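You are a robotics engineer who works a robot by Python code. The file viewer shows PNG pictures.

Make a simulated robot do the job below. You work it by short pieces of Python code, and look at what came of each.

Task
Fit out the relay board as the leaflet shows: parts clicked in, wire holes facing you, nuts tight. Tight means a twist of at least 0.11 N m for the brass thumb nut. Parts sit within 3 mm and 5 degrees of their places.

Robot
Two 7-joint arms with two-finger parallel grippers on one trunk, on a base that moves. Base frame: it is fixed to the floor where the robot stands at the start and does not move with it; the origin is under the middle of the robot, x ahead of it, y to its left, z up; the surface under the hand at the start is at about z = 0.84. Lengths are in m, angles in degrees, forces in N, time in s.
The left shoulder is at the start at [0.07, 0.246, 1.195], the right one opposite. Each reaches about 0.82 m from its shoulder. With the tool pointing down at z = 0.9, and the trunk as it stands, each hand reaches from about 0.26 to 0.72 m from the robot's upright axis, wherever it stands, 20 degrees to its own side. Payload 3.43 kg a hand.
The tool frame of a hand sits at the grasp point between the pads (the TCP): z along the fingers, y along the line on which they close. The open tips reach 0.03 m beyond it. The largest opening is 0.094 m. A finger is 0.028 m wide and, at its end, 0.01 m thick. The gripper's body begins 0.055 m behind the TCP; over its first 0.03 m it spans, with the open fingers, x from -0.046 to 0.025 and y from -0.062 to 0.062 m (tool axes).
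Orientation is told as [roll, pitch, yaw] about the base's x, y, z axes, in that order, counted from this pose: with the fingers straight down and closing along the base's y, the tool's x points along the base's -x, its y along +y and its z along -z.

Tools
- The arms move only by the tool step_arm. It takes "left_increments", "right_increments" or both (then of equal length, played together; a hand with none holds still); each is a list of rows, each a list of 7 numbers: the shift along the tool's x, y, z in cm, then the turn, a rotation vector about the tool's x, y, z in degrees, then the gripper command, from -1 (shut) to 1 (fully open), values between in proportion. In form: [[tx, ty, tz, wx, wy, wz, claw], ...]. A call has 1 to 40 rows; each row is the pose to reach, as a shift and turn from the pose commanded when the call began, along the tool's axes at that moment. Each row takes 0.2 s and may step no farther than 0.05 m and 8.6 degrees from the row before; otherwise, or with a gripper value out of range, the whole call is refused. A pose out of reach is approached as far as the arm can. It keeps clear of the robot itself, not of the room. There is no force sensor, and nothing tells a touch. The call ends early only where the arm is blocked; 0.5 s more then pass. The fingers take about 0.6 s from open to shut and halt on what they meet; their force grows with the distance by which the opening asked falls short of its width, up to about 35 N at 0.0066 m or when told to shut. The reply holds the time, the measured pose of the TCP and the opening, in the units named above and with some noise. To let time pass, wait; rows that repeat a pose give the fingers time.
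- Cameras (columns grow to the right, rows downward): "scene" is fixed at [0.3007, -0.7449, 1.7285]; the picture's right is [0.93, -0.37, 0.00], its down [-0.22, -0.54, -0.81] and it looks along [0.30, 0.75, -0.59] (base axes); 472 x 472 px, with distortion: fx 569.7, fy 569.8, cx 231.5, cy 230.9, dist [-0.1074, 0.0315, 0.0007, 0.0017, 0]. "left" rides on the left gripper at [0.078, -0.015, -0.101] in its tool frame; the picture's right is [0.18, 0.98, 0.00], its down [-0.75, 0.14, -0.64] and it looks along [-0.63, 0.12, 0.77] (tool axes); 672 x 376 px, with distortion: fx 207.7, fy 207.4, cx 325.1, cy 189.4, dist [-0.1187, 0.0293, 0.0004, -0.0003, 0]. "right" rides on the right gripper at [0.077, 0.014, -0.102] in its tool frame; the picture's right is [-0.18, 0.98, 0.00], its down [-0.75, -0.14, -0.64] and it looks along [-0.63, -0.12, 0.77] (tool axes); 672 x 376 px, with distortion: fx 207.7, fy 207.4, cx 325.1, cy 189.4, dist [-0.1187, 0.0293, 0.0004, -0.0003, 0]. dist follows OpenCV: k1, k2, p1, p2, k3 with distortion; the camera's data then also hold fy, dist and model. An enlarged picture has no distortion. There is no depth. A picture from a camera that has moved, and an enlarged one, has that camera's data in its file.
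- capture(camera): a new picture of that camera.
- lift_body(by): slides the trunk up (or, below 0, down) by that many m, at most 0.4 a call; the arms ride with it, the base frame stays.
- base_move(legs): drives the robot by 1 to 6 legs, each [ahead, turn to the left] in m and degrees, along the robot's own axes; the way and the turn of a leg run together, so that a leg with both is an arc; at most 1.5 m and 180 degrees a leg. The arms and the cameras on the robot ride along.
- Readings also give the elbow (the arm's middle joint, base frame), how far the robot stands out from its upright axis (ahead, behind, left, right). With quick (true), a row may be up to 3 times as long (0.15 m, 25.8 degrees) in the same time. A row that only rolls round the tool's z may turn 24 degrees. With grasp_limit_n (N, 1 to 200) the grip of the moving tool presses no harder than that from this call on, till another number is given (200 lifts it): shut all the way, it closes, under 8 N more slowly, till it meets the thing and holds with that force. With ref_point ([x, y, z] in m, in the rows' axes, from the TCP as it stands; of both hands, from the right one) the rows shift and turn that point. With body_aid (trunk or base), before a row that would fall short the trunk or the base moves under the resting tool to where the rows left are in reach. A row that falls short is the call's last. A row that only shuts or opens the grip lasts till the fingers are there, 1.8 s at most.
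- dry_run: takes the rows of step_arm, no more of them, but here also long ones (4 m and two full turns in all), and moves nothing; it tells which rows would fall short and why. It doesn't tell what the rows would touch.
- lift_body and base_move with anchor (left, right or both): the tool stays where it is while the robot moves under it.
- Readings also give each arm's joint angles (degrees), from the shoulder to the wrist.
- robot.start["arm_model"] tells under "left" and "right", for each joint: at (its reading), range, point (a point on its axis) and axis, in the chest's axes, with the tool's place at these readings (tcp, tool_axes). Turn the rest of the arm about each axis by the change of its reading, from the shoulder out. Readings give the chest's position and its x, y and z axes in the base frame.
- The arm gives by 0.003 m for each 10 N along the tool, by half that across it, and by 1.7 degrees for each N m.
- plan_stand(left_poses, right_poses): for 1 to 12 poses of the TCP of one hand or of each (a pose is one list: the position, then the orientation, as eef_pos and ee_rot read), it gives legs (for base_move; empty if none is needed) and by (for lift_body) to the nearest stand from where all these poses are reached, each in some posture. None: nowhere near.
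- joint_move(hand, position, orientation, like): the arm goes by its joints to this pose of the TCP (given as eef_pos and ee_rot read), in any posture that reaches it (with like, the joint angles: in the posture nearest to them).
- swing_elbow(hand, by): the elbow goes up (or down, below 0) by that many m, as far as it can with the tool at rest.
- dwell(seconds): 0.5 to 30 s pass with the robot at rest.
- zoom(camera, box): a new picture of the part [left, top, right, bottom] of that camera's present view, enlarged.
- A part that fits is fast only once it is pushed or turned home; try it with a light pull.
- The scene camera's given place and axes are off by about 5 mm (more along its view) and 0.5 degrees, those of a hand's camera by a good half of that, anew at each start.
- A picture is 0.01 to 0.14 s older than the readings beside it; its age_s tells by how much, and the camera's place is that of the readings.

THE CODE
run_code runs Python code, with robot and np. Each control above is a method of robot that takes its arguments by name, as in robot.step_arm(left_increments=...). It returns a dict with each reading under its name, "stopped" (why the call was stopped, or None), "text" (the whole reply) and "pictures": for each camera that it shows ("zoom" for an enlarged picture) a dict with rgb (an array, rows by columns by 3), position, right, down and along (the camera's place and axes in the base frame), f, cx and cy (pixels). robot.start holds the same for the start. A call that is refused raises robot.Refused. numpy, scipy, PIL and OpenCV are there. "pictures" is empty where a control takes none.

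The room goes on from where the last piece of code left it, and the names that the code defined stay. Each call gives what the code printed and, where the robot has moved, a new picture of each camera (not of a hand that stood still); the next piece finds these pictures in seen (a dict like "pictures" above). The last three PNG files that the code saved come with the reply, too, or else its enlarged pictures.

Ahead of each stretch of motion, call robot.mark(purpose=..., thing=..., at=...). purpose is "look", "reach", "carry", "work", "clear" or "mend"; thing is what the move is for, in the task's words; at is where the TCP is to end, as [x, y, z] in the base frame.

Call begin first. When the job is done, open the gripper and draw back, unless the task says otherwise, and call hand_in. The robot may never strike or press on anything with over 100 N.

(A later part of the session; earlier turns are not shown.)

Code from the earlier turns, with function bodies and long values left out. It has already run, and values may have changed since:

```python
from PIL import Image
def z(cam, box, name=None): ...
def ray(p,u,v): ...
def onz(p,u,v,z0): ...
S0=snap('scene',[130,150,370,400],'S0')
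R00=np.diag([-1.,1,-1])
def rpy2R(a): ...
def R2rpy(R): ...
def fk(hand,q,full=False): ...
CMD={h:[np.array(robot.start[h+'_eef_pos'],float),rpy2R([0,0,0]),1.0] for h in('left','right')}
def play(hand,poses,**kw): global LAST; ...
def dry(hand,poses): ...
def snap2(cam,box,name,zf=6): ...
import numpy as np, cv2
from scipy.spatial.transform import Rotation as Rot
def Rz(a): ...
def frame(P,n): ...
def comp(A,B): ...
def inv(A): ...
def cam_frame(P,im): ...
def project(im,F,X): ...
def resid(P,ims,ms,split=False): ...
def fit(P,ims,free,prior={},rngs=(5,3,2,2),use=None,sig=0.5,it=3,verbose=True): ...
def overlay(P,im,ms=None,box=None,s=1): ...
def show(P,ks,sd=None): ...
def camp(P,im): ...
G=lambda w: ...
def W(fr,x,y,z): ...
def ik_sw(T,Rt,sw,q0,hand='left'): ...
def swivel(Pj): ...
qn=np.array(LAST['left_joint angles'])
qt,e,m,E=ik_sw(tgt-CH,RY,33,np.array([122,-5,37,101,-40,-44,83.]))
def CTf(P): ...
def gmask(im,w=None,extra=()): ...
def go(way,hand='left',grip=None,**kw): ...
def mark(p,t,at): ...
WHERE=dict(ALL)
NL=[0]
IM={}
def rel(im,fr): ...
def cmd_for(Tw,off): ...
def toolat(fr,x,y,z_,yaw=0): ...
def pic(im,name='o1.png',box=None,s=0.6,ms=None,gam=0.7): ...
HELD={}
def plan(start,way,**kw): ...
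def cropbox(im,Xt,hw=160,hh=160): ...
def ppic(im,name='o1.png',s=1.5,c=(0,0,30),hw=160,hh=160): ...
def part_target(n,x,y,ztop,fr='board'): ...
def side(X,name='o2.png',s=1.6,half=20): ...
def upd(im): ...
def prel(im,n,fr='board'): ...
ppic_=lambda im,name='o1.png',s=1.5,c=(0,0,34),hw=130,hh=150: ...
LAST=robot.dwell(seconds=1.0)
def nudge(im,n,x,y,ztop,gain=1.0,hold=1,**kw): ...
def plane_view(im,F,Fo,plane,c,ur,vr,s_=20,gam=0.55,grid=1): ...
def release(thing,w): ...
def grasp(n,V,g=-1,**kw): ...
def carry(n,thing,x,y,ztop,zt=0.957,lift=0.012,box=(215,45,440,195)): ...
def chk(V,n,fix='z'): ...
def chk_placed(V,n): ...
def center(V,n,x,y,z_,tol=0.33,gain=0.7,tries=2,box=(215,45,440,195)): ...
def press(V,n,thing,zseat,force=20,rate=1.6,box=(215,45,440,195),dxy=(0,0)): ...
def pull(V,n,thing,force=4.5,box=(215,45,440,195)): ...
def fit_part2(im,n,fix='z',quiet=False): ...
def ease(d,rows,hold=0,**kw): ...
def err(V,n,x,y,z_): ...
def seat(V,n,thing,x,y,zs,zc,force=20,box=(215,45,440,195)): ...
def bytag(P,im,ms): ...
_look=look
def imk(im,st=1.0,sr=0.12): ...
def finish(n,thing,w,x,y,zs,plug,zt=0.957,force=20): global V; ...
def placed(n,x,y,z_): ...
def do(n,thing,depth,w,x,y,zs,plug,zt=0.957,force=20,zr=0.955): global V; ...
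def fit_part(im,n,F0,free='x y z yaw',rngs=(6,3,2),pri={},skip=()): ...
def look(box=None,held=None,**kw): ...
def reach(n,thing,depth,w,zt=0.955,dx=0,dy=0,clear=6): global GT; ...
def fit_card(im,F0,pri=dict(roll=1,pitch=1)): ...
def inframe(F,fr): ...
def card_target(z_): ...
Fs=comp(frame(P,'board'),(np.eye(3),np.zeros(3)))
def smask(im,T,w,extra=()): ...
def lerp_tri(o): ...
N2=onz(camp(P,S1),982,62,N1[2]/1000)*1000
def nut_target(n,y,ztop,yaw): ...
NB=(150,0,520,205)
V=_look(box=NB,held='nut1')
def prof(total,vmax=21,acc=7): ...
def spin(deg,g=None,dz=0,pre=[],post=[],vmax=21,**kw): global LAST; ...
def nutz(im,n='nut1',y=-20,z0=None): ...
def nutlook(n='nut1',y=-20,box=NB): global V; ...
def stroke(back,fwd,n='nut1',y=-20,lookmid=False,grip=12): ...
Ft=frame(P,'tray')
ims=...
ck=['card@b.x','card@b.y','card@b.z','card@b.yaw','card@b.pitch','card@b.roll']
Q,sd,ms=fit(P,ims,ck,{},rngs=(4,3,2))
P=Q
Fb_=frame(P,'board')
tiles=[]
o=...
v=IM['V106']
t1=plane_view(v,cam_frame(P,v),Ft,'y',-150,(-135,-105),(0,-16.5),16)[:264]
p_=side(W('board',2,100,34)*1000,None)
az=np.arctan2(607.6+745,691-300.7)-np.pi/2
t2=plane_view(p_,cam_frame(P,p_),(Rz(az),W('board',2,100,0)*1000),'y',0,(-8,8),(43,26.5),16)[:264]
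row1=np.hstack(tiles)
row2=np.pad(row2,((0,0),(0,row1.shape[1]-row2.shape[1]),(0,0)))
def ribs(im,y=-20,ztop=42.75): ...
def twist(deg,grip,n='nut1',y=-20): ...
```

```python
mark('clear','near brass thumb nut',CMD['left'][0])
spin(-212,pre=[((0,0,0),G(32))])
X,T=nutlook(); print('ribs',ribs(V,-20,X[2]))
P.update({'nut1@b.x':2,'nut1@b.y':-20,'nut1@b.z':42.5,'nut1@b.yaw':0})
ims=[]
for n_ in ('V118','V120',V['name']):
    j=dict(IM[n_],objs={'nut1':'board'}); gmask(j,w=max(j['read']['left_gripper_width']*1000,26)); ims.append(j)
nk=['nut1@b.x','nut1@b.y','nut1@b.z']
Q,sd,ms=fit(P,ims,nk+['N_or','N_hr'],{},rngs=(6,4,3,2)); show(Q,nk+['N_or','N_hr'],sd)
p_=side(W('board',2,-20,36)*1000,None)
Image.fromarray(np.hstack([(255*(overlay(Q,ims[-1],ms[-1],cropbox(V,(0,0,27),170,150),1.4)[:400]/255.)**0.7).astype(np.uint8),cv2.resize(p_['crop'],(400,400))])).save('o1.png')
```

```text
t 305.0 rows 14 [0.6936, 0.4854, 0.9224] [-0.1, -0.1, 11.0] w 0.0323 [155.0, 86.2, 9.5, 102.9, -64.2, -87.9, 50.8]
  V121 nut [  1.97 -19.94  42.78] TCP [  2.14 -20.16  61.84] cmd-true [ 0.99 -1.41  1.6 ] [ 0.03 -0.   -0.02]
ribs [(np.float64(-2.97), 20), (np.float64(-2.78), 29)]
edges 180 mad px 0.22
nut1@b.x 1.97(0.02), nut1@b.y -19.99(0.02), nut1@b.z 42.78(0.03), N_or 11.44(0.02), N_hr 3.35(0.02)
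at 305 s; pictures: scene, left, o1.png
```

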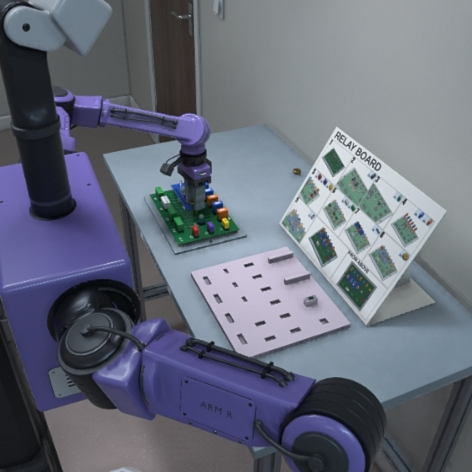

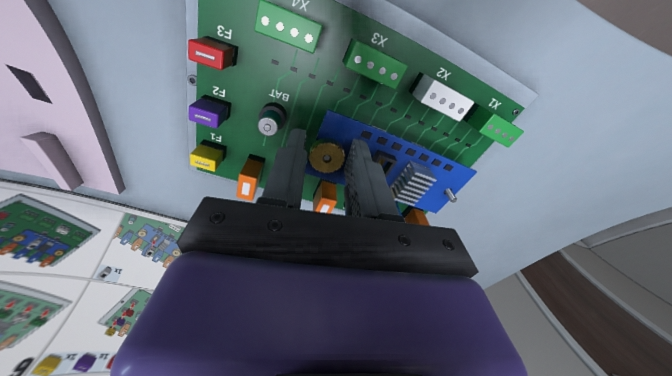

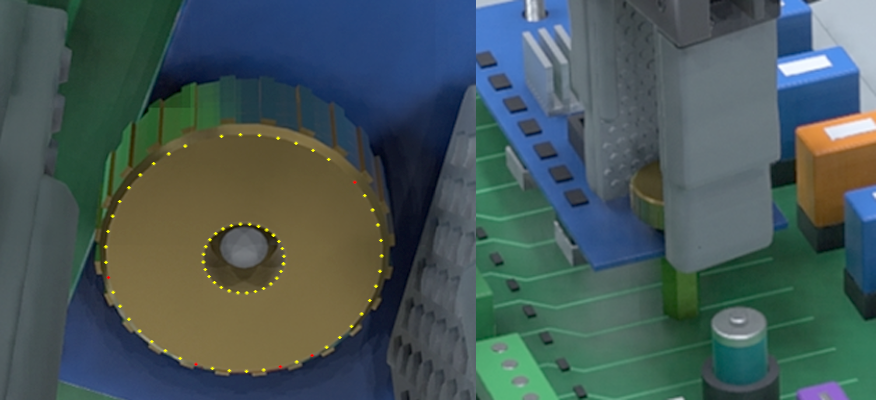

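```python
P.update({'nut1@b.x':1.97,'nut1@b.y':-20,'nut1@b.z':42.78,'N_or':11.45,'N_hr':3.36}); WHERE['nut1']='board'
sc=dict(seen['scene'],cam='scene',name='Sx'); scc=camp(P,sc)
for uv in ((266,124),(300,160),(430,262),(470,305)): print('table back edge',onz(scc,*uv,0.838))
for uv in ((104,152),(255,456)): print('front corner',onz(scc,*uv,0.838))
for uv in ((3,290),(131,258),(40,410),(138,378)):
    C,d=ray(scc,*uv); print('chest',[ (C+d*(yy-C[1])/d[1]).round(3) for yy in (-0.17,-0.12)])
rr_=robot.capture(camera='right')['pictures']['right']
for uv in ((630,104),(343,143),(10,40),(200,185),(540,317),(660,306)): print('floor',uv,onz(rr_,*uv,0))
print(LAST['stands out'],LAST['robot x, y, heading'],LAST['left_elbow'])
a=z('scene',[250,110,330,190]); b=z('right',[380,60,672,330])
Image.fromarray(np.hstack([cv2.resize(a['rgb'],(378,378)),b['rgb']])).save('o1.png')
print(onz(camp(P,dict(a,cam='scene',name='Sx')),96,84,0.838))
```

```text
table back edge [1.1325 0.9802 0.838 ]
table back edge [1.1204 0.6904 0.838 ]
table back edge [1.1793 0.096  0.838 ]
table back edge [ 1.1663 -0.0695  0.838 ]
front corner [0.5387 0.9864 0.838 ]
front corner [ 0.5523 -0.2337  0.838 ]
chest [array([ 0.236, -0.17 ,  1.275]), array([ 0.23 , -0.12 ,  1.236])]
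chest [array([ 0.396, -0.17 ,  1.278]), array([ 0.404, -0.12 ,  1.239])]
chest [array([ 0.233, -0.17 ,  1.043]), array([ 0.227, -0.12 ,  0.984])]
chest [array([ 0.382, -0.17 ,  1.051]), array([ 0.389, -0.12 ,  0.992])]
floor (630, 104) [-0.4357  0.4298  0.    ]
floor (343, 143) [ 0.5928 -0.1872  0.    ]
floor (10, 40) [ 1.205  -1.2286  0.    ]
floor (200, 185) [ 1.3091 -0.4895 -0.    ]
floor (540, 317) [0.045 3.706 0.   ]
floor (660, 306) [-0.9123  3.6642  0.    ]
[0.486, 0.272, 0.595, 0.586] [0.2672, -0.0001, -0.0] [0.3744, 0.5361, 1.2013]
[1.1335 0.9801 0.838 ]
at 305 s; pictures: o1.png
```

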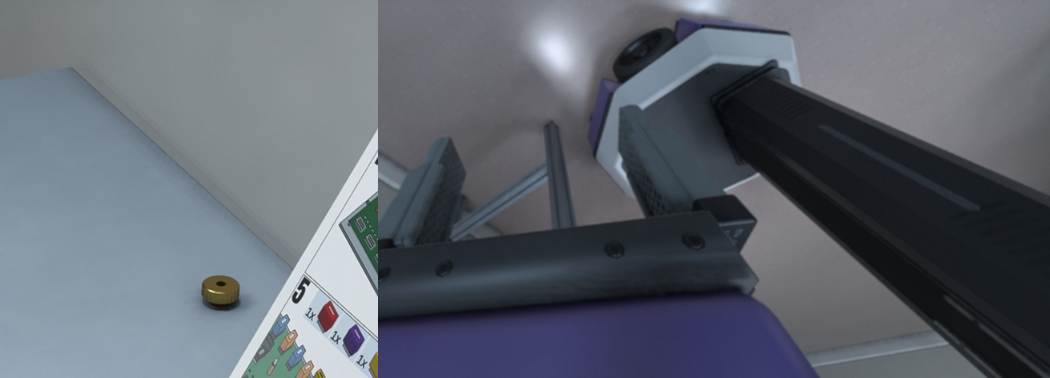

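```python
def simlegs(st,legs,n=25):
    x,y,h=st; out=[]
    for a,t in legs:
        for i in range(n):
            hm=h+t/n/2; x+=a/n*np.cos(np.radians(hm)); y+=a/n*np.sin(np.radians(hm)); h+=t/n; out.append((x,y,h))
    return np.array(out)
def relw(tr,p):
    h=np.radians(tr[:,2]); return np.c_[tr[:,0]+p[0]*np.cos(h)-p[1]*np.sin(h),tr[:,1]+p[0]*np.sin(h)+p[1]*np.cos(h)]
def drect(Pn,x0,x1,y0,y1): return np.hypot(np.maximum(0,np.maximum(x0-Pn[:,0],Pn[:,0]-x1)),np.maximum(0,np.maximum(y0-Pn[:,1],Pn[:,1]-y1)))
TAB=(0.54,1.15,-0.236,0.99)
def clear(tr,lh):
    return dict(base=(np.hypot(tr[:,0]-.594,tr[:,1]+.185)-0.30-0.028).min(),
      rhand=min((drect(relw(tr,(0.16,-0.5)),*TAB)-0.08).min(),(drect(relw(tr,(0.11,-0.58)),*TAB)-0.04).min()),
      col=min(drect(relw(tr,p),*TAB).min() for p in((-0.02,0.12),(-0.02,-0.12),(-0.19,0.12))),
      leaf=(drect(relw(tr,lh),0.97,1.1,-0.05,0.39)-0.08).min(), wall=(1.17-relw(tr,lh)[:,0]-0.08).min())
from scipy.optimize import minimize
st=(0.2672,0,0); LH=(0.30,0.54); rng_=np.random.default_rng(0); sols=[]
def ev(v):
    tr=simlegs(st,v.reshape(-1,2)*[1,100],12); sh=relw(tr[-1:],(0.07,0.246))[0]; return tr,np.hypot(*(sh-N2[:2]/1000)),clear(tr,LH)
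cost=lambda v: sum(np.hypot(a,0.45*t*1.745)+0.08 for a,t in v.reshape(-1,2))
for nl in (2,3):
  for i in range(25):
    v0=np.c_[rng_.uniform(-.3,.3,nl),rng_.uniform(-.7,.7,nl)].ravel()
    def con(v): tr,d,c=ev(v); return np.r_[0.58-d,c['base']-0.025,c['rhand']-0.05,c['col']-0.06,c['leaf']-0.05,c['wall']-0.03,(tr[-1,2]+40)/100]
    s=minimize(cost,v0,constraints=dict(type='ineq',fun=con),method='SLSQP',options=dict(maxiter=150))
    if con(s.x).min()>-1e-3: sols.append((s.fun,s.x))
sols.sort(key=lambda t:t[0]); last=0
for f_,v in sols[:30]:
    if f_-last>0.01: tr,d,c=ev(v); print(round(f_,2),(v.reshape(-1,2)*[1,100]).round(3).tolist(),tr[-1].round(3),round(d,3),{k_:round(float(x),3) for k_,x in c.items()}); last=f_
```

```text
1.5 [[-0.329, -15.94], [0.024, 44.027], [0.492, -35.787]] [ 0.442  0.133 -7.7  ] 0.58 {'base': 0.025, 'rhand': 0.05, 'col': 0.102, 'leaf': 0.206, 'wall': 0.279}
1.53 [[-0.284, -27.755], [0.003, 52.11], [0.456, -31.682]] [ 0.443  0.134 -7.327] 0.58 {'base': 0.025, 'rhand': 0.05, 'col': 0.102, 'leaf': 0.21, 'wall': 0.281}
2.73 [[-0.918, 69.508], [1.112, -67.976], [-0.0, -24.405]] [  0.411   0.117 -22.873] 0.58 {'base': 0.025, 'rhand': 0.05, 'col': 0.1, 'leaf': 0.05, 'wall': 0.192}
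3.8 [[-1.325, 131.198], [1.625, -140.465]] [ 0.438  0.132 -9.267] 0.58 {'base': 0.025, 'rhand': 0.05, 'col': 0.103, 'leaf': 0.191, 'wall': 0.269}
3.9 [[-1.306, 135.755], [1.448, -131.074], [0.168, -13.067]] [ 0.44   0.133 -8.386] 0.58 {'base': 0.025, 'rhand': 0.05, 'col': 0.102, 'leaf': 0.2, 'wall': 0.274}
287649.47 [[-6.977, 17478833.262], [23122.089, -577788.404], [21023.828, -15928568.961]] [     1.309      0.166 972475.897] 0.494 {'base': 0.469, 'rhand': 0.459, 'col': 0.06, 'leaf': 0.198, 'wall': 0.03}
at 305 s; pictures: none, as the robot has not moved
```

```python
legs=[[-0.31,-42],[0,66],[0.455,-38]]; tr=simlegs(st,legs); LH=(0.40,0.54)
print(tr[-1],clear(tr,LH),np.hypot(*(relw(tr[-1:],(0.07,0.246))[0]-N2[:2]/1000)),relw(tr[-1:],LH))
assert min(clear(tr,LH).values())>0.035
p0=CMD['left'][0]; tgt=np.array([0.2672+LH[0],LH[1],0.99]); mark('clear','near brass thumb nut',tgt)
go([dict(p=p0+[0,0,0.016],v=0.015),dict(p=p0+[0,0,0.05],r=0.03),dict(p=tgt,R=rpy2R([0,0,14]))])
def drive(legs):
    global LAST
    b0=np.array(LAST['robot x, y, heading']); r=robot.base_move(legs=legs); LAST=r; b1=np.array(r['robot x, y, heading'])
    Rr=Rz(np.radians(b1[2]-b0[2]))
    for h in CMD: CMD[h]=[Rr@(CMD[h][0]-[*b0[:2],0])+[*b1[:2],0],Rr@CMD[h][1],CMD[h][2]]
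    print(r['text']); print('cmd',CMD['left'][0],R2rpy(CMD['left'][1])); return r
mark('reach','far brass thumb nut (drive to it)',[*relw(tr[-1:],LH)[0],0.99])
r=drive(legs)
```

```text
[  0.4292   0.1476 -14.    ] {'base': np.float64(0.0431391866667398), 'rhand': np.float64(0.06981089354598453), 'col': np.float64(0.10113925903925713), 'leaf': np.float64(0.10605858085351207), 'wall': np.float64(0.14200785785147813)} 0.5680253106579307 [[0.948  0.5748]]
t 306.8 rows 7 meas [0.6662, 0.5392, 0.9902] [-0.3, -0.2, 13.8] w 0.0323 meas-cmd mm [-1.  -0.8  0.2]
time: 315.1
left_eef_pos: [0.9403, 0.5827, 0.9905]
left_ee_rot: [0.1, 0.0, 0.0]
left_gripper_width: 0.0323
left_joint angles: [148.0, 102.8, 37.6, 101.9, -59.0, -119.9, 58.6]
left_elbow: [0.6137, 0.6574, 1.1435]
right_eef_pos: [0.4623, -0.3719, 0.7202]
right_ee_rot: [-0.2, 0.1, 46.1]
right_gripper_width: 0.0937
right_joint angles: [107.4, 45.9, -30.4, 113.6, -64.3, 23.7, -60.5]
right_elbow: [0.5634, -0.3574, 1.2254]
trunk travel left (down, up): [-0.776, 0.064]
robot x, y, heading: [0.4232, 0.1554, -13.7]
stands out: [0.459, 0.272, 0.607, 0.586]
chest position: [0.4238, 0.154, 1.1966]
chest axes: [[0.9713, -0.2377, 0.0003], [0.2377, 0.9713, -0.0003], [-0.0002, 0.0004, 1.0]]
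cmd [0.9397 0.5854 0.99  ] [0.  0.  0.3]
at 315 s; pictures: scene, right, left
```

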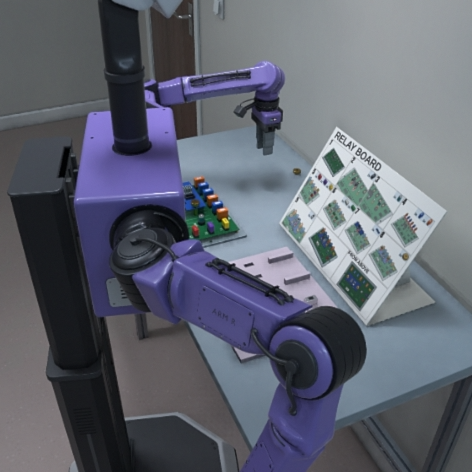

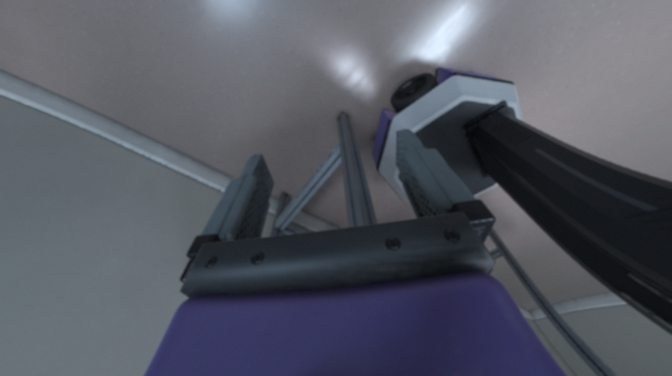

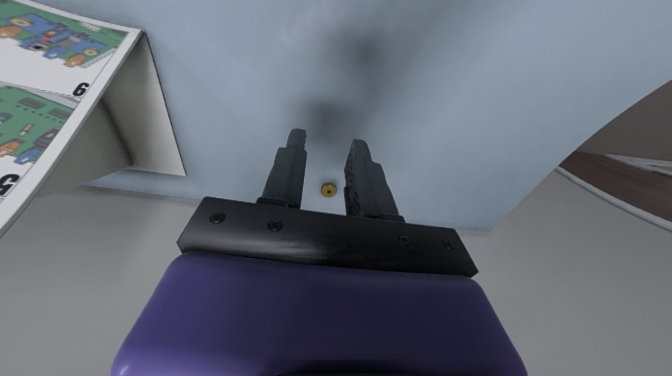

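```python
C,d=ray(camp(P,dict(S0,name='S0')),822,440); print('box edge x rel TCP',[(C+d*(yy-C[1])/d[1]-[.5833,-.0627,1.128]).round(3) for yy in (-0.09,-0.06,-0.04)])
def rawlook(box):
    NL[0]+=1; im=snap2('left',list(box),'V%d'%NL[0]); IM[im['name']]=im; im['objs']={}; imk(im); gmask(im)
    upd(im); print(im['name'],'tool',im['T'][1].round(1),R2rpy(im['T'][0]).round(2),'read',im['read']['left_eef_pos'],im['read']['left_ee_rot'],'cmd-true',im['off'][0].round(2),im['off'][1].round(2)); return im
V=rawlook((275,160,387,222))
u,_=project(V,cam_frame(P,V),N2*[1,1,0]+[0,0,851.95]); print(u)
def fit_nut(im,X0,zs=0.02,rngs=(25,15,9,5,3,2)):
    key=im['name']+':n'; Q=dict(P); Q.update({key+'.x':X0[0],key+'.y':X0[1],key+'.z':X0[2],key+'.yaw':0}); j=dict(im,objs={'nut2':key}); ks=[key+'.'+k_ for k_ in 'xyz']
    best=None
    for dx in(-2,0,2):
      for dy in(-2,0,2):
        Q2=dict(Q); Q2[ks[0]]+=dx; Q2[ks[1]]+=dy
        try: Q2,sd,ms=fit(Q2,[j],ks,{ks[0]:(X0[0],5),ks[1]:(X0[1],5),ks[2]:(X0[2],zs)},rngs=rngs,verbose=False)
        except Exception: continue
        rr=resid(Q2,[j],ms); sc=np.sum(np.abs(rr)<0.6)
        if best is None or sc>best[0]: best=(sc,Q2,ms,len(rr),sd)
    sc,Q,ms,n_,sd=best; X=np.array([Q[k_] for k_ in ks]); im['part']=(Q,j,ms[0]); H=comp(inv(im['T']),(np.eye(3),X))[1]
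    print('  nut',X.round(2),'inliers',sc,n_,'in tool',H.round(2),'sd z %.2f'%sd[ks[2]]); return X,H
X,H=fit_nut(V,np.array([N2[0],N2[1],851.95]),rngs=(9,5,3,2))
Q,j,m=V['part']; Image.fromarray(overlay(Q,j,m,None,1.2)).save('o1.png')
```

```text
box edge x rel TCP [array([ 0.039, -0.027,  0.094]), array([0.054, 0.003, 0.071]), array([0.064, 0.023, 0.056])]
V122 tool [939.5 583.6 989.6] [0.31 0.17 0.1 ] read [0.9403, 0.5827, 0.9905] [0.1, 0.0, 0.0] cmd-true [0.21 1.76 0.41] [-0.31 -0.17  0.2 ]
[325.5789 193.0247]
Traceback (most recent call last):
  File "code99", line 20, in <module>
    X,H=fit_nut(V,np.array([N2[0],N2[1],851.95]),rngs=(9,5,3,2))
        ~~~~~~~^^^^^^^^^^^^^^^^^^^^^^^^^^^^^^^^^^^^^^^^^^^^^^^^^
  File "code99", line 18, in fit_nut
    sc,Q,ms,n_,sd=best; X=np.array([Q[k_] for k_ in ks]); im['part']=(Q,j,ms[0]); H=comp(inv(im['T']),(np.eye(3),X))[1]
    ^^^^^^^^^^^^^
TypeError: cannot unpack non-iterable NoneType object
at 315 s; pictures: 2248_zoom.png
```

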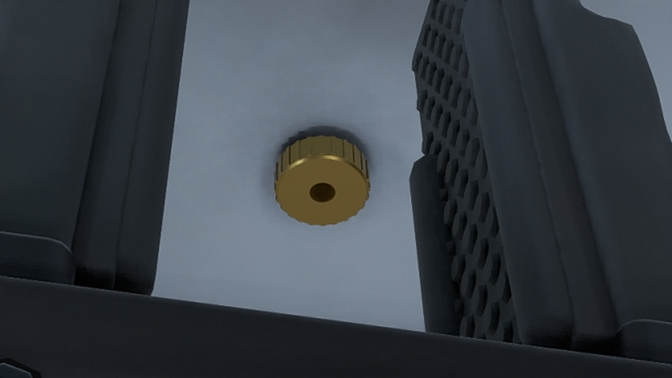

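```python
Xn=onz(camp(P,V),322,192,0.85195)*1000; print(Xn)
off=(np.array([0.1,2.0,0.3]),np.array([-0.2,-0.1,0.2]))
c=cmd_for((rpy2R([0,0,0]),Xn+[0,0,21.2]),off); mark('reach','far brass thumb nut',c['p'])
go([dict(c,p=c['p']+[0,0,0.045],g=G(36),r=0.028),dict(c,p=c['p']+[0,0,0.014],v=0.025),dict(c,v=0.01)]); print(LAST['left_joint angles'])
V=rawlook((270,120,382,182)); V['mask'][:]=0
X,H=fit_nut(V,Xn,rngs=(12,9,5,3,2)); Q,j,m=V['part']; Image.fromarray(overlay(Q,j,m,None,1)).save('o1.png')
X,H=fit_nut(V,X,zs=3,rngs=(3,2,2))
```

```text
[1068.886   613.5138  851.95  ]
t 317.2 rows 9 meas [1.0702, 0.6126, 0.8738] [0.0, 0.1, -0.1] w 0.0363 meas-cmd mm [ 1.2 -2.9  0.4]
[104.2, 57.3, 31.6, 53.2, -32.3, -71.0, 14.7]
V123 tool [1069.8  614.6  872.9] [ 0.05  0.07 -0.02] read [1.0702, 0.6126, 0.8738] [0.0, 0.1, -0.1] cmd-true [-0.77  0.92  0.59] [-0.25 -0.17  0.22]
  nut [1070.28  615.48  851.95] inliers 39 62 in tool [-0.55  0.87 20.91] sd z 0.02
  nut [1069.41  615.31  853.46] inliers 57 67 in tool [ 0.33  0.7  19.4 ] sd z 0.35
at 317 s; pictures: scene, left, o1.png
```

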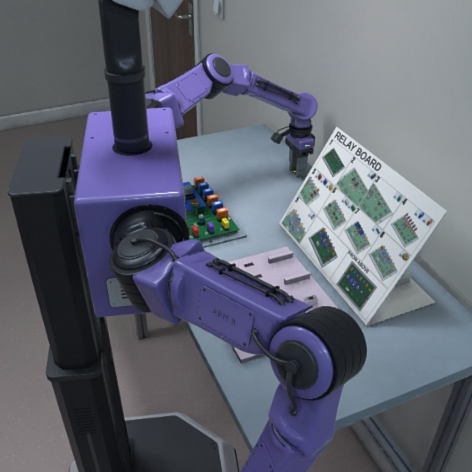

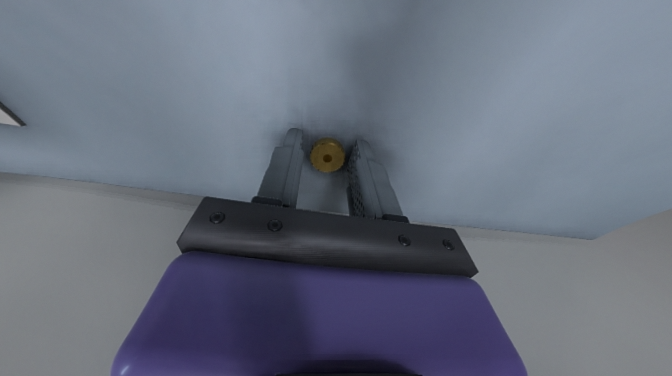

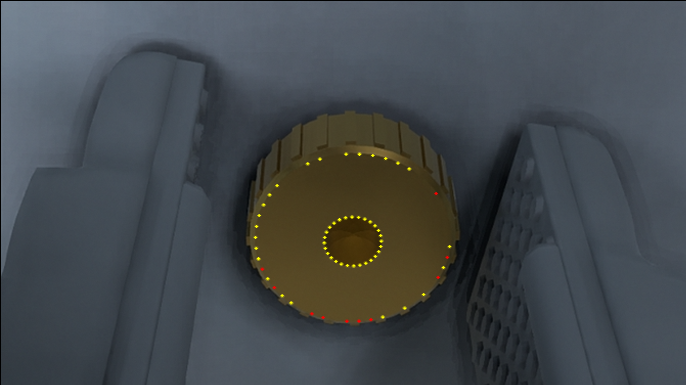

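```python
p0,R_t,g0=CMD['left']; p1=p0+[0,0.0006,0]
play('left',[(p1,R_t,g0),(p1,R_t,-1)],grasp_limit_n=12)
V=rawlook((270,120,382,182)); gmask(V,w=26)
X,H=fit_nut(V,V['T'][1]+V['T'][0]@[0,0,20.0],zs=0.7,rngs=(6,4,3,2)); HELD['nut2']=(R00.copy(),H)
assert 0.0228<LAST['left_gripper_width']<0.025
mark('carry','far brass thumb nut',[0.95,0.60,0.955])
go([dict(p=p1+[0,0,0.008],v=0.01),dict(p=p1+[0,0,0.06],r=0.04),dict(p=[0.97,0.585,0.955],R=rpy2R([0,0,45]))])
mark('carry','far brass thumb nut (back off)',[0.82,0.62,0.955])
r=drive([[-0.155,0]])
V=_look(box=(100,0,560,215),held='nut2'); print(rel(V,'board')); pic(V,ms=V['ms'],s=0.3)
```

```text
t 318.6 rows 2 meas [1.0704, 0.6128, 0.8742] [0.0, 0.1, -0.1] w 0.0244 meas-cmd mm [ 1.4 -3.3  0.8]
V124 tool [1069.9  614.8  873.2] [ 0.06  0.05 -0.03] read [1.0704, 0.6128, 0.8742] [0.0, 0.1, -0.1] cmd-true [-0.89  1.3   0.27] [-0.26 -0.15  0.23]
  nut [1069.75  614.8   853.89] inliers 48 54 in tool [ 0.11 -0.03 19.29] sd z 0.32
t 321.2 rows 11 meas [0.9709, 0.5813, 0.9547] [0.2, -0.3, 44.7] w 0.0244 meas-cmd mm [ 0.9 -3.7 -0.3]
time: 323.4
left_eef_pos: [0.8206, 0.6181, 0.9542]
left_ee_rot: [0.3, -0.2, 44.6]
left_gripper_width: 0.0244
left_joint angles: [161.5, 92.7, 12.5, 94.1, -61.8, -101.6, 93.4]
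left_elbow: [0.4958, 0.6858, 1.1824]
right_eef_pos: [0.3111, -0.3337, 0.7191]
right_ee_rot: [-0.2, 0.1, 46.1]
right_gripper_width: 0.0937
right_joint angles: [107.3, 46.0, -30.4, 113.6, -64.2, 23.7, -60.5]
right_elbow: [0.4191, -0.323, 1.2297]
trunk travel left (down, up): [-0.776, 0.064]
robot x, y, heading: [0.2734, 0.1919, -13.5]
stands out: [0.488, 0.272, 0.61, 0.586]
chest position: [0.2732, 0.1909, 1.1954]
chest axes: [[0.9712, -0.2384, -0.0001], [0.2384, 0.9712, 0.0], [0.0001, 0.0, 1.0]]
cmd [0.8179 0.6243 0.955 ] [ 0.   0.  45.3]
V125 n 271 mad 0.36 inl 0.83 sd 0.10 cmd-true [-2.49  4.92  1.18] [-0.42 -0.06  0.69]
(array([131.7691, 109.3592,  95.6489]), array([ 0.334 , -0.2554, 43.5248]))
at 323 s; pictures: scene, right, left, o1.png
```

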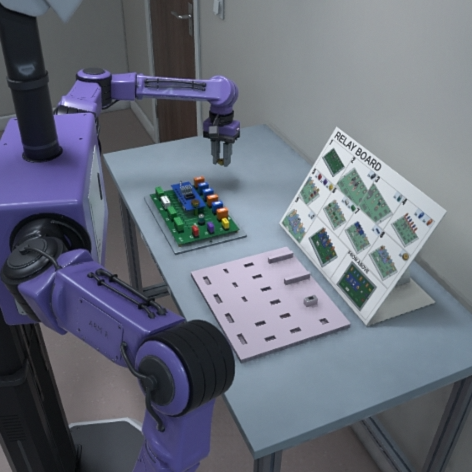

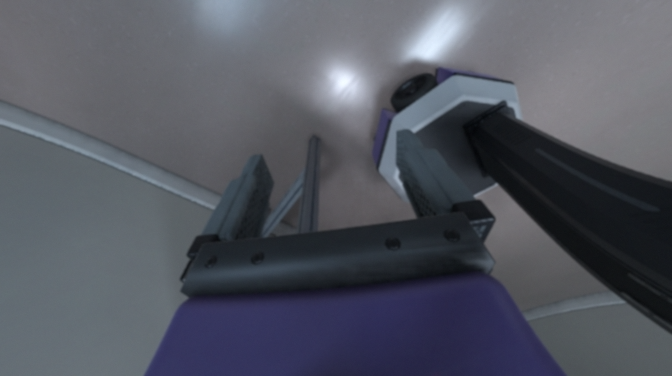

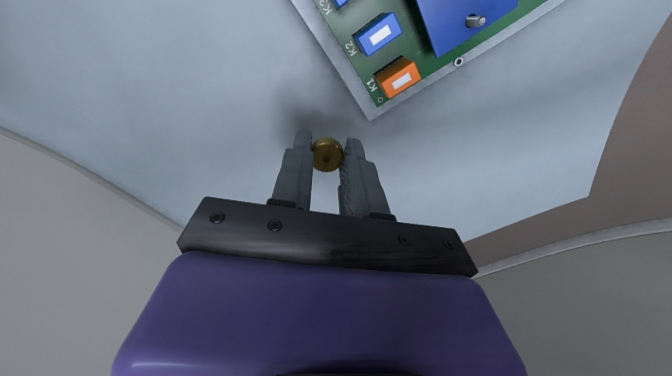

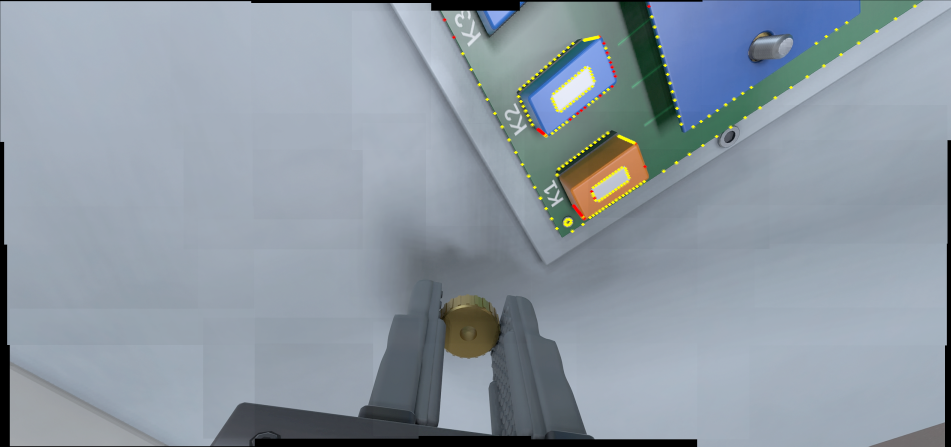

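```python
offB=(np.array([0.6,-1.3,0.9]),np.array([-0.1,0,0.0]))
CMD['left']=[(V['T'][1]+offB[0])/1000,Rot.from_rotvec(offB[1],degrees=True).as_matrix()@V['T'][0],-1]
X,H=fit_nut(V,V['T'][1]+V['T'][0]@HELD['nut2'][1],zs=0.7,rngs=(6,4,3,2))
p_=side(X,None); Fs=cam_frame(P,p_); o=plane_view(p_,Fs,(Rz(np.arctan2(X[1]+745,X[0]-300.7)-np.pi/2),X),'y',0,(-15,15),(10,-15),18); o[180,::3]=(255,0,0); o[::3,270]=(255,0,0)
Image.fromarray(o).save('o1.png')
CH_=np.array(LAST['chest position']); Rch=Rz(np.radians(-13.7)); qn=np.array(LAST['left_joint angles']); print('swivel',swivel(fk('left',qn,True)[2]))
for sw in (20,40,60,75):
    q,e,m,E=ik_sw(Rch.T@(W('board',2,100,77)-CH_),Rch.T@rpy2R([0,0,120]),sw,np.array([160,70,-20,115,-60,-60,120.])); print(sw,q.round(),'%.0e'%e,round(m))
for Y0 in (170,155,140,125):
    c=cmd_for(nut_target('nut2',100,57,Y0),offB)
    way=[dict(p=[c['p'][0],c['p'][1],0.953],R=c['R'],r=0.012),dict(c,v=0.006)]; print(Y0,dry('left',plan(CMD['left'],way,wmax=8)))
```

```text
Traceback (most recent call last):
  File "code102", line 4, in <module>
    X,H=fit_nut(V,V['T'][1]+V['T'][0]@HELD['nut2'][1],zs=0.7,rngs=(6,4,3,2))
        ~~~~~~~^^^^^^^^^^^^^^^^^^^^^^^^^^^^^^^^^^^^^^^^^^^^^^^^^^^^^^^^^^^^^
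  File "code99", line 18, in fit_nut
    sc,Q,ms,n_,sd=best; X=np.array([Q[k_] for k_ in ks]); im['part']=(Q,j,ms[0]); H=comp(inv(im['T']),(np.eye(3),X))[1]
    ^^^^^^^^^^^^^
TypeError: cannot unpack non-iterable NoneType object
at 323 s; pictures: none, as the robot has not moved
```

```python
gmask(V,w=26)
X,H=fit_nut(V,V['T'][1]+V['T'][0]@HELD['nut2'][1],zs=0.7,rngs=(6,4,3,2))
p_=side(X,None); Fs=cam_frame(P,p_); o=plane_view(p_,Fs,(Rz(np.arctan2(X[1]+745,X[0]-300.7)-np.pi/2),X),'y',0,(-15,15),(10,-15),18); o[180,::3]=(255,0,0); o[::3,270]=(255,0,0)
Image.fromarray(o).save('o1.png')
CH_=np.array(LAST['chest position']); Rch=Rz(np.radians(-13.7)); qn=np.array(LAST['left_joint angles']); print('swivel',swivel(fk('left',qn,True)[2]))
for sw in (20,40,60,75):
    q,e,m,E=ik_sw(Rch.T@(W('board',2,100,77)-CH_),Rch.T@rpy2R([0,0,120]),sw,np.array([160,70,-20,115,-60,-60,120.])); print(sw,q.round(),'%.0e'%e,round(m))
for Y0 in (170,155,140,125):
    c=cmd_for(nut_target('nut2',100,57,Y0),offB)
    way=[dict(p=[c['p'][0],c['p'][1],0.953],R=c['R'],r=0.012),dict(c,v=0.006)]; print(Y0,dry('left',plan(CMD['left'],way,wmax=8)))
```

```text
nut [820.21 619.11 934.77] inliers 46 46 in tool [ 0.4  -0.11 19.05] sd z 0.30
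swivel 88.22701796374216
20 [170.  38. -42. 122. -33. -35. 129.] 2e-16 0
40 [188.  52. -47. 122. -53. -51. 149.] 6e-16 -18
60 [216.  62. -63. 122. -63. -69. 161.] 4e-16 -46
75 [247.  67. -85. 122. -66. -85. 167.] 4e-16 -77
170 every row is in reach
155 every row is in reach
140 every row is in reach
125 every row is in reach
at 323 s; pictures: scene, o1.png
```

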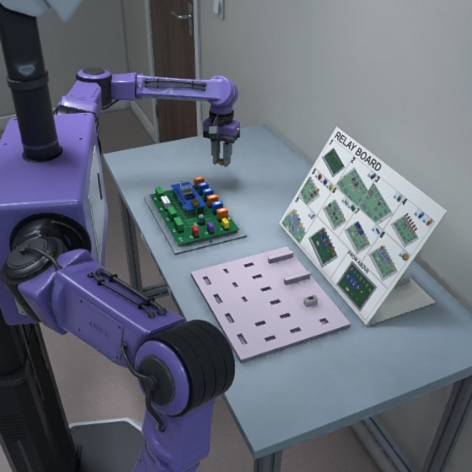

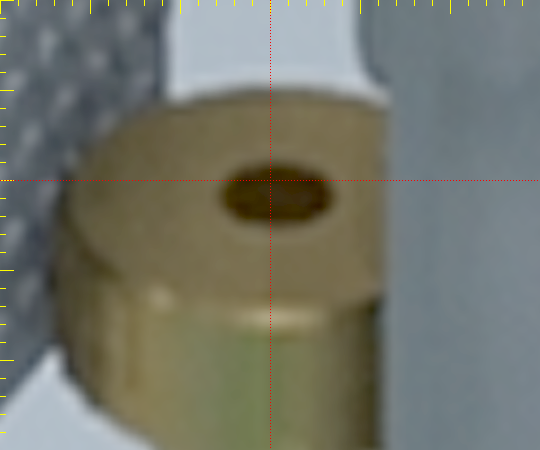

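```python
HELD['nut2']=(R00.copy(),np.array([-0.33,-0.03,20.25]))
c=cmd_for(nut_target('nut2',100,58,145),offB); mark('carry','far brass thumb nut',c['p'])
r=go([dict(p=[c['p'][0],c['p'][1],0.953],R=c['R'],r=0.012),dict(c,v=0.006)],wmax=8); print(r['left_joint angles'],r['left_elbow'],[l for l in r['text'].split('\n') if 'allow' in l])
V=_look(box=NB,held='nut2'); F,H=fit_part(V,'nut2',comp(V['T'],HELD['nut2']),free='x y z',pri=dict(z=0.05)); HELD['nut2']=(R00.copy(),H[1]); prel(V,'nut2'); pic(V,ms=V['ms'],s=0.35)
```

```text
t 327.9 rows 17 meas [0.6917, 0.6055, 0.9372] [0.2, 0.2, 145.8] w 0.0244 meas-cmd mm [-0.  -0.5 -0.1]
[4.7, 130.8, 134.2, 122.1, -50.6, -47.5, 172.3] [0.4632, 0.6379, 1.3722] ["left joints allow a turn about the tool's z of: [360.0, -20.0]"]
V126 n 1010 mad 0.38 inl 0.80 sd 0.03 cmd-true [ 0.49 -1.6   1.21] [0.15 0.16 0.19]
  nut2 n 55 mad 0.15 in tool [-0.35  0.07 20.24]
   nut2 top at [  2.1  100.14  57.7 ] tool rpy [  0.12   0.27 144.81]
at 328 s; pictures: scene, left, o1.png
```

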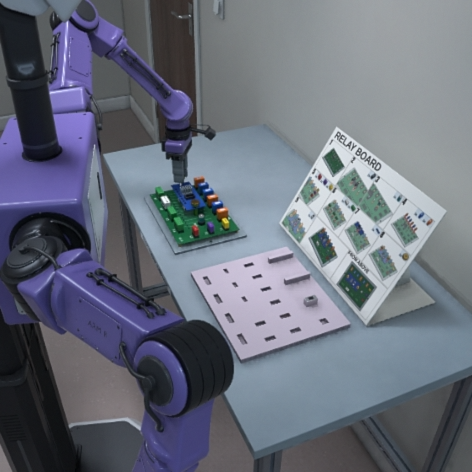

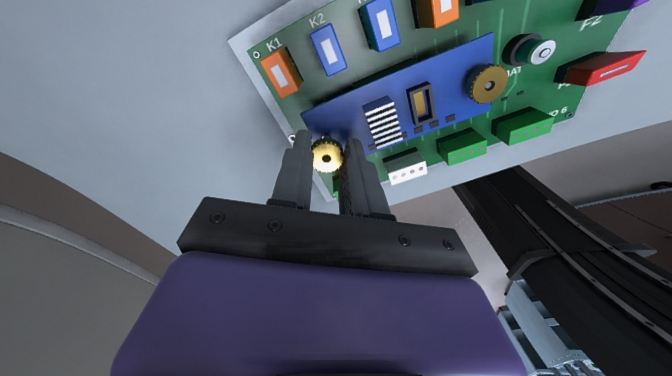

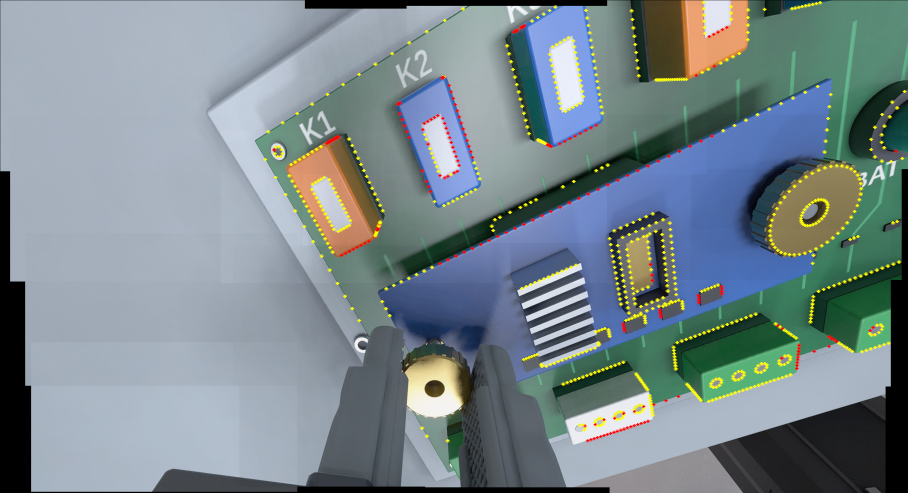

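```python
mark('carry','far brass thumb nut',CMD['left'][0]-[0,0,0.011])
ease([0,-0.05,-12.4],6)
X,T=nutlook('nut2',100)
assert abs(X[2]-46.9)<0.7
mark('work','screw the far brass thumb nut down',CMD['left'][0]-[0,0,0.001])
spin(345,dz=-0.3); X,T=nutlook('nut2',100); ppic(V,s=0.7,c=(0,0,25),hw=200,hh=150)
```

```text
t 329.4 rows 6 meas [0.6909, 0.607, 0.9262] [0.2, 0.2, 145.8] w 0.0244 meas-cmd mm [-0.8  1.   1.3]
  V127 nut [  2.   100.    46.87] TCP [  1.77 100.15  66.5 ] cmd-true [ 1.09 -1.7   0.25] [0.1  0.17 0.22]
t 333.8 rows 20 [0.6907, 0.6064, 0.9254] [0.1, 0.0, 161.3] w 0.0244 [52.8, 114.0, 103.8, 121.6, -66.7, -76.5, -154.3]
  V128 nut [  2.   100.    45.77] TCP [  1.91 100.09  65.56] cmd-true [ 0.95 -1.65  0.89] [ 0.03  0.06 -0.25]
at 334 s; pictures: scene, left, o1.png
```

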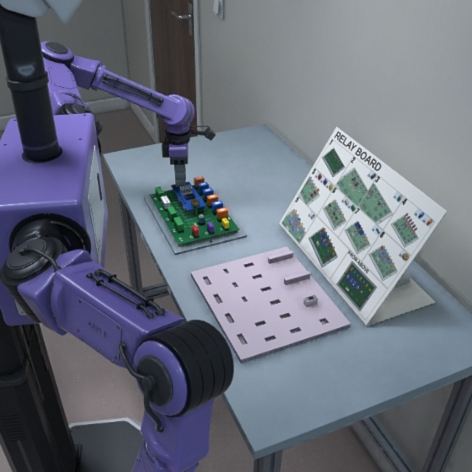

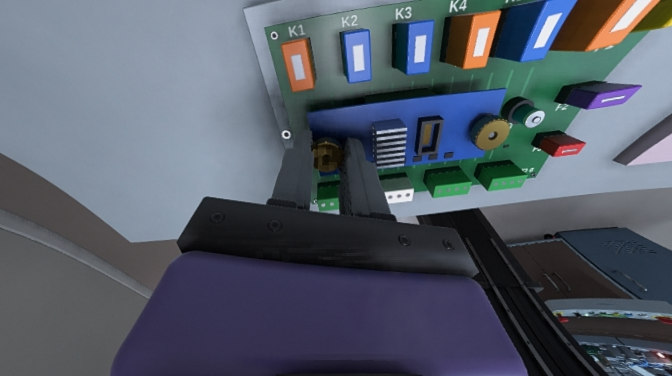

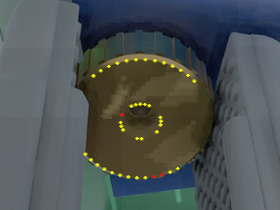

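```python
try:
    for i in range(3):
        z0=nutz(V,'nut2',100)[0][2]
        X,T=stroke(345,345,'nut2',100)
        if z0-X[2]<0.6: print('stopped sinking'); break
finally: ppic(V,s=0.7,c=(0,0,25),hw=200,hh=150)
```

```text
t 339.6 rows 22 [0.691, 0.6061, 0.9256] [-0.1, 0.1, 146.2] w 0.0243 [1.8, 130.3, 135.1, 121.6, -51.8, -45.1, 172.8]
t 344.1 rows 20 [0.6918, 0.6067, 0.9231] [-0.2, -0.1, 160.8] w 0.0235 [52.0, 113.8, 104.2, 121.6, -67.0, -76.2, -154.6]
  V129 nut [ 2.   99.98 44.85] TCP [ 2.34 99.86 64.95] cmd-true [ 0.51 -1.43  1.46] [-0.16  0.07  0.21]
t 350.0 rows 22 [0.6913, 0.607, 0.9231] [-0.1, -0.1, 145.9] w 0.0245 [1.6, 130.3, 135.1, 121.6, -52.0, -45.0, 172.5]
t 354.4 rows 20 [0.6906, 0.6067, 0.9237] [0.1, -0.2, 161.1] w 0.0245 [52.0, 113.8, 104.3, 121.5, -66.7, -76.2, -154.5]
  V130 nut [  2.   100.    43.87] TCP [  1.86 100.09  64.09] cmd-true [ 1.   -1.65  1.4 ] [-0.07 -0.07 -0.09]
t 360.4 rows 22 [0.6912, 0.6058, 0.9229] [-0.1, 0.2, 146.2] w 0.0238 [1.3, 130.3, 135.1, 121.6, -52.2, -44.2, 172.6]
t 364.8 rows 20 [0.6903, 0.6061, 0.9225] [0.1, 0.0, 161.0] w 0.0233 [51.4, 113.8, 104.4, 121.5, -67.0, -75.6, -154.7]
  V131 nut [  2.   100.02  42.89] TCP [ 2.21 99.96 63.21] cmd-true [ 0.64 -1.52  1.31] [-0.04  0.08 -0.1 ]
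at 365 s; pictures: scene, o1.png
```

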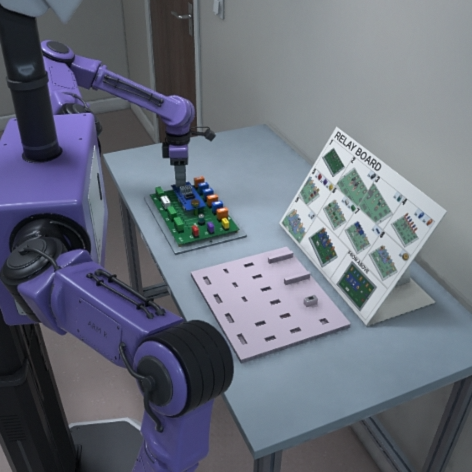

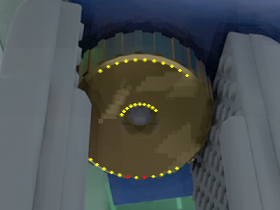

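```python
X,T=stroke(335,110,'nut2',100); print('ribs',ribs(V,100,X[2]),'yaw',rel(V,'board')[1][2].round(2))
mark('work','tighten the far brass thumb nut',CMD['left'][0])
spin(40,pre=[((0,0,0),-1)],vmax=8,grasp_limit_n=22); X,T=nutlook('nut2',100); print('ribs',ribs(V,100,X[2]),'yaw',rel(V,'board')[1][2].round(2))
ppic(V,s=1,c=(0,0,25),hw=200,hh=150)
```

```text
t 370.6 rows 21 [0.6911, 0.606, 0.922] [0.1, 0.2, 136.3] w 0.024 [4.9, 127.8, 133.5, 121.5, -54.8, -47.6, 165.4]
t 372.6 rows 8 [0.693, 0.6063, 0.9223] [0.0, -0.3, 25.8] w 0.0235 [25.5, 118.7, 122.4, 121.5, -63.3, -62.1, 64.7]
  V132 nut [  1.96 100.05  42.8 ] TCP [  2.46 100.26  63.21] cmd-true [ 0.4  -1.83  0.97] [-0.19  0.09 -0.03]
ribs [(np.float64(0.66), 16), (np.float64(1.06), 16)] yaw 25.03
t 374.4 rows 7 [0.6929, 0.6061, 0.9222] [-0.1, -0.2, -13.8] w 0.0236 [32.6, 116.8, 117.6, 121.4, -64.6, -65.9, 26.6]
  V133 nut [  2.   100.03  42.59] TCP [ 2.41 99.98 62.93] cmd-true [ 0.45 -1.55  1.26] [-0.05  0.04 -0.31]
ribs [(np.float64(5.47), 8), (np.float64(6.5), 24)] yaw -14.69
at 374 s; pictures: scene, left, o1.png
```

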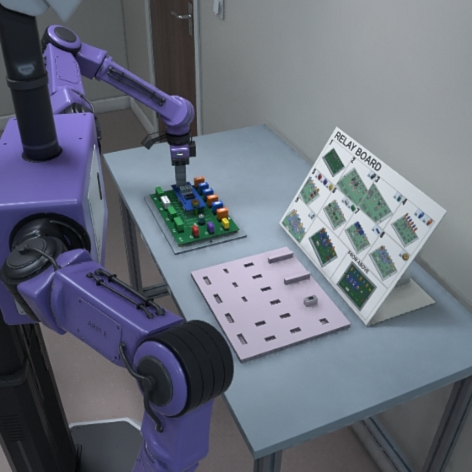

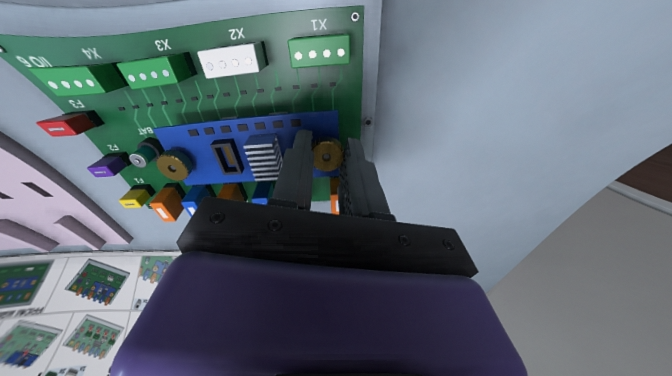

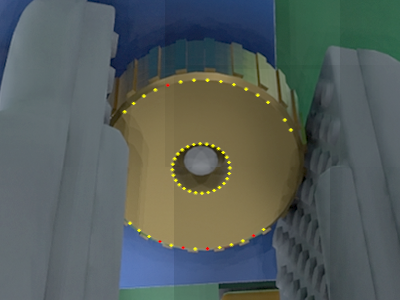

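```python
def tstep(deg,grip,n='nut2',y=100):
    r0=ribs(V,y,nutz(V,n,y)[0][2]); y0=rel(V,'board')[1][2]
    spin(deg,vmax=12,dz=-deg/360,grasp_limit_n=grip); X,T=nutlook(n,y); r1=ribs(V,y,X[2]); y1=rel(V,'board')[1][2]
    ph=lambda r: np.degrees(np.angle(sum(a*np.exp(24j*np.radians(p)) for p,a in r)))/24
    wrap=lambda a:(a+7.5)%15-7.5
    print('  ribs',[(float(p),a) for p,a in r1],'hand turned %.1f'%((y1-y0+180)%360-180),'nut change mod 15: %.1f'%wrap(ph(r1)-ph(r0)),'slip mod 15: %.1f'%wrap(ph(r1)-ph(r0)-(y1-y0)))
    return X
X=tstep(37,22); ppic(V,s=0.7,c=(0,0,25),hw=200,hh=150)
```

```text
t 375.8 rows 5 [0.6912, 0.6061, 0.9222] [-0.1, -0.2, -51.1] w 0.0235 [36.9, 115.9, 114.5, 121.4, -65.2, -68.1, -9.9]
  V134 nut [ 1.97 99.96 42.76] TCP [  1.84 100.13  62.97] cmd-true [ 1.02 -1.69  1.11] [-0.05  0.04 -0.05]
  ribs [(-0.39, 18), (6.28, 24)] hand turned -37.3 nut change mod 15: -1.7 slip mod 15: 5.6
at 376 s; pictures: scene, left, o1.png
```

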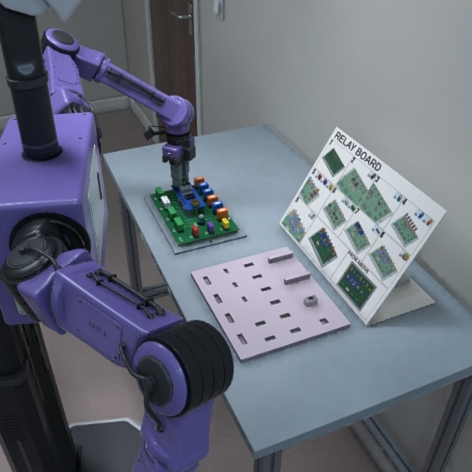

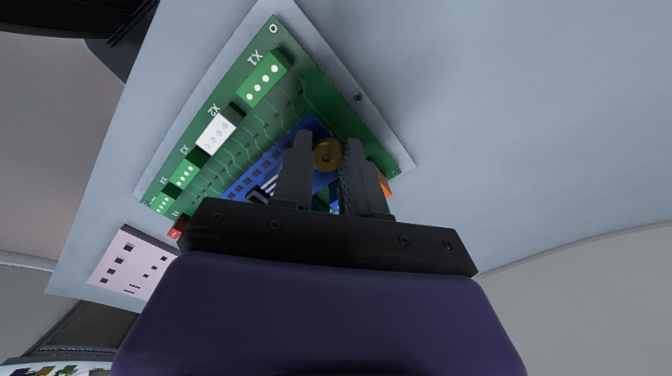

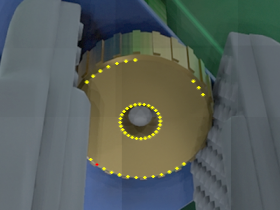

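```python
def polar(im,y,zt=42.0,a0=0,a1=360):
    th=np.radians(np.arange(a0,a1,0.25)); rr=np.arange(11.2,13.0,0.03); TH,RR=np.meshgrid(th,rr); Fb_=frame(P,'board')
    X=np.stack([2+RR*np.cos(TH),y+RR*np.sin(TH),np.full_like(TH,zt)],-1)@Fb_[0].T+Fb_[1]; u,_=project(im,cam_frame(P,im),X); u=u.astype(np.float32)
    o=(255*(cv2.remap(im['rgb'],u[...,0],u[...,1],cv2.INTER_CUBIC)/255.)**0.55).astype(np.uint8).copy(); o[:8,::60]=(255,0,0); o[-2:]=0; return o
Image.fromarray(np.vstack([polar(IM[n_],100) for n_ in('V131','V132','V133','V134')]+[polar(IM[n_],-20) for n_ in('V117','V118','V120','V121')])).save('o1.png')
def studz(im,y):
    """nut top from the offset between the stud's flat and the hole"""
    o=plane_view(im,cam_frame(P,im),frame(P,'board'),'z',41,(y+5,y-5),(7,-3),26,gam=0.5); o[130,::3]=(255,0,0); o[::3,130]=(255,0,0); return o
Image.fromarray(np.hstack([studz(IM[n_],100) for n_ in('V132','V133','V134')]+[studz(IM['V121'],-20)])).save('o2.png')
```

```text
at 376 s; pictures: o1.png, o2.png
```

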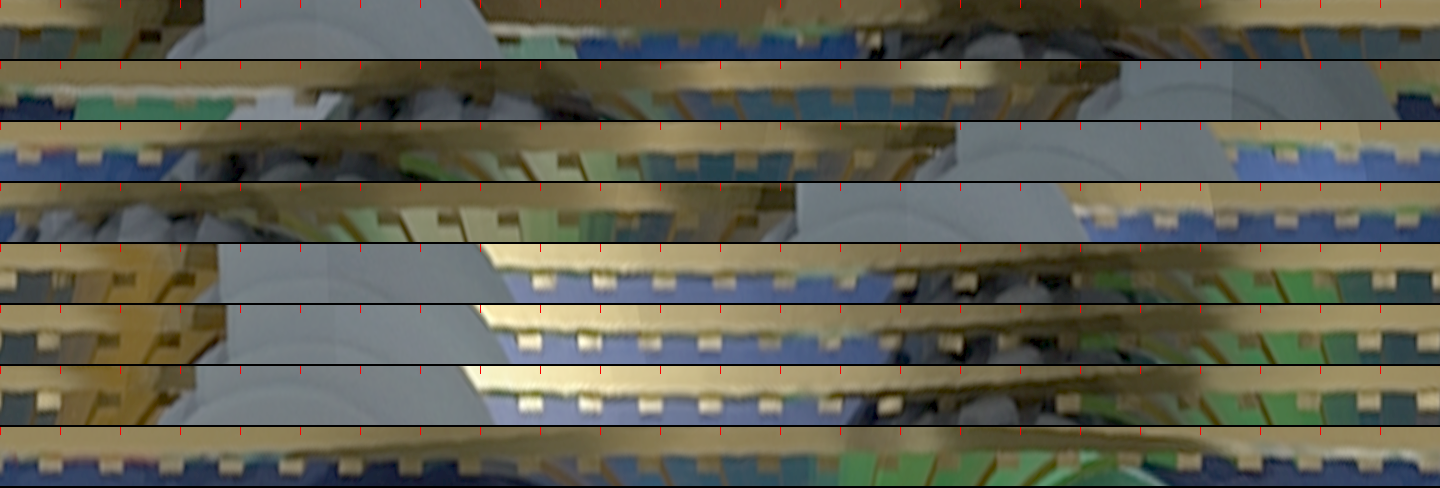

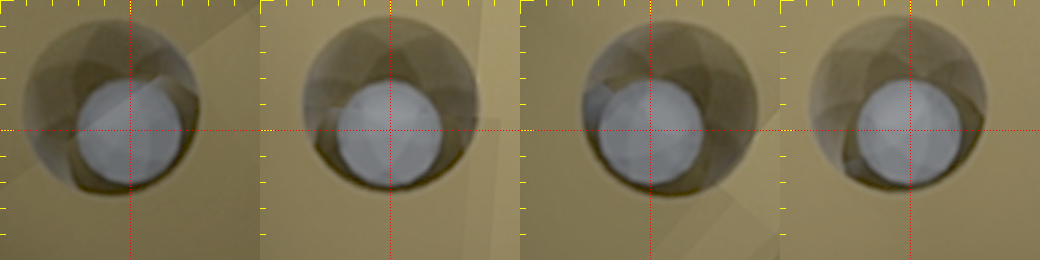

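```python
WHERE['nut2']='board'; P.update({'nut2@b.x':2,'nut2@b.y':100,'nut2@b.z':42.76,'nut2@b.yaw':0})
offB=(np.array([0.8,-1.6,1.15]),np.array([-0.05,0.05,0.0]))
c=cmd_for(toolat('board',2,-20,42.78+20.7,41),offB); p0=CMD['left'][0]
way=[dict(p=p0+[0,0,0.014],v=0.012),dict(p=[p0[0],p0[1],0.949],r=0.012),dict(p=[c['p'][0],c['p'][1],0.949],R=c['R'],r=0.012),dict(c,p=c['p']+[0,0,0.012],v=0.015),dict(c,v=0.008)]
pp=plan([p0,CMD['left'][1],G(32)],way,wmax=8); print(len(pp),dry('left',pp))
GT=toolat('tray',80,-60,P['M_z']+30-11); cm=cmd_for(GT,offB)
pp2=plan((c['p'],c['R'],G(32)),[dict(p=c['p']+[0,0,0.03],R=cm['R'],r=0.01),dict(p=[cm['p'][0],cm['p'][1],0.94],r=0.03),dict(cm)])
print(dry('left',pp+pp2))
```

```text
18 every row is in reach
every row is in reach
at 376 s; pictures: scene
```

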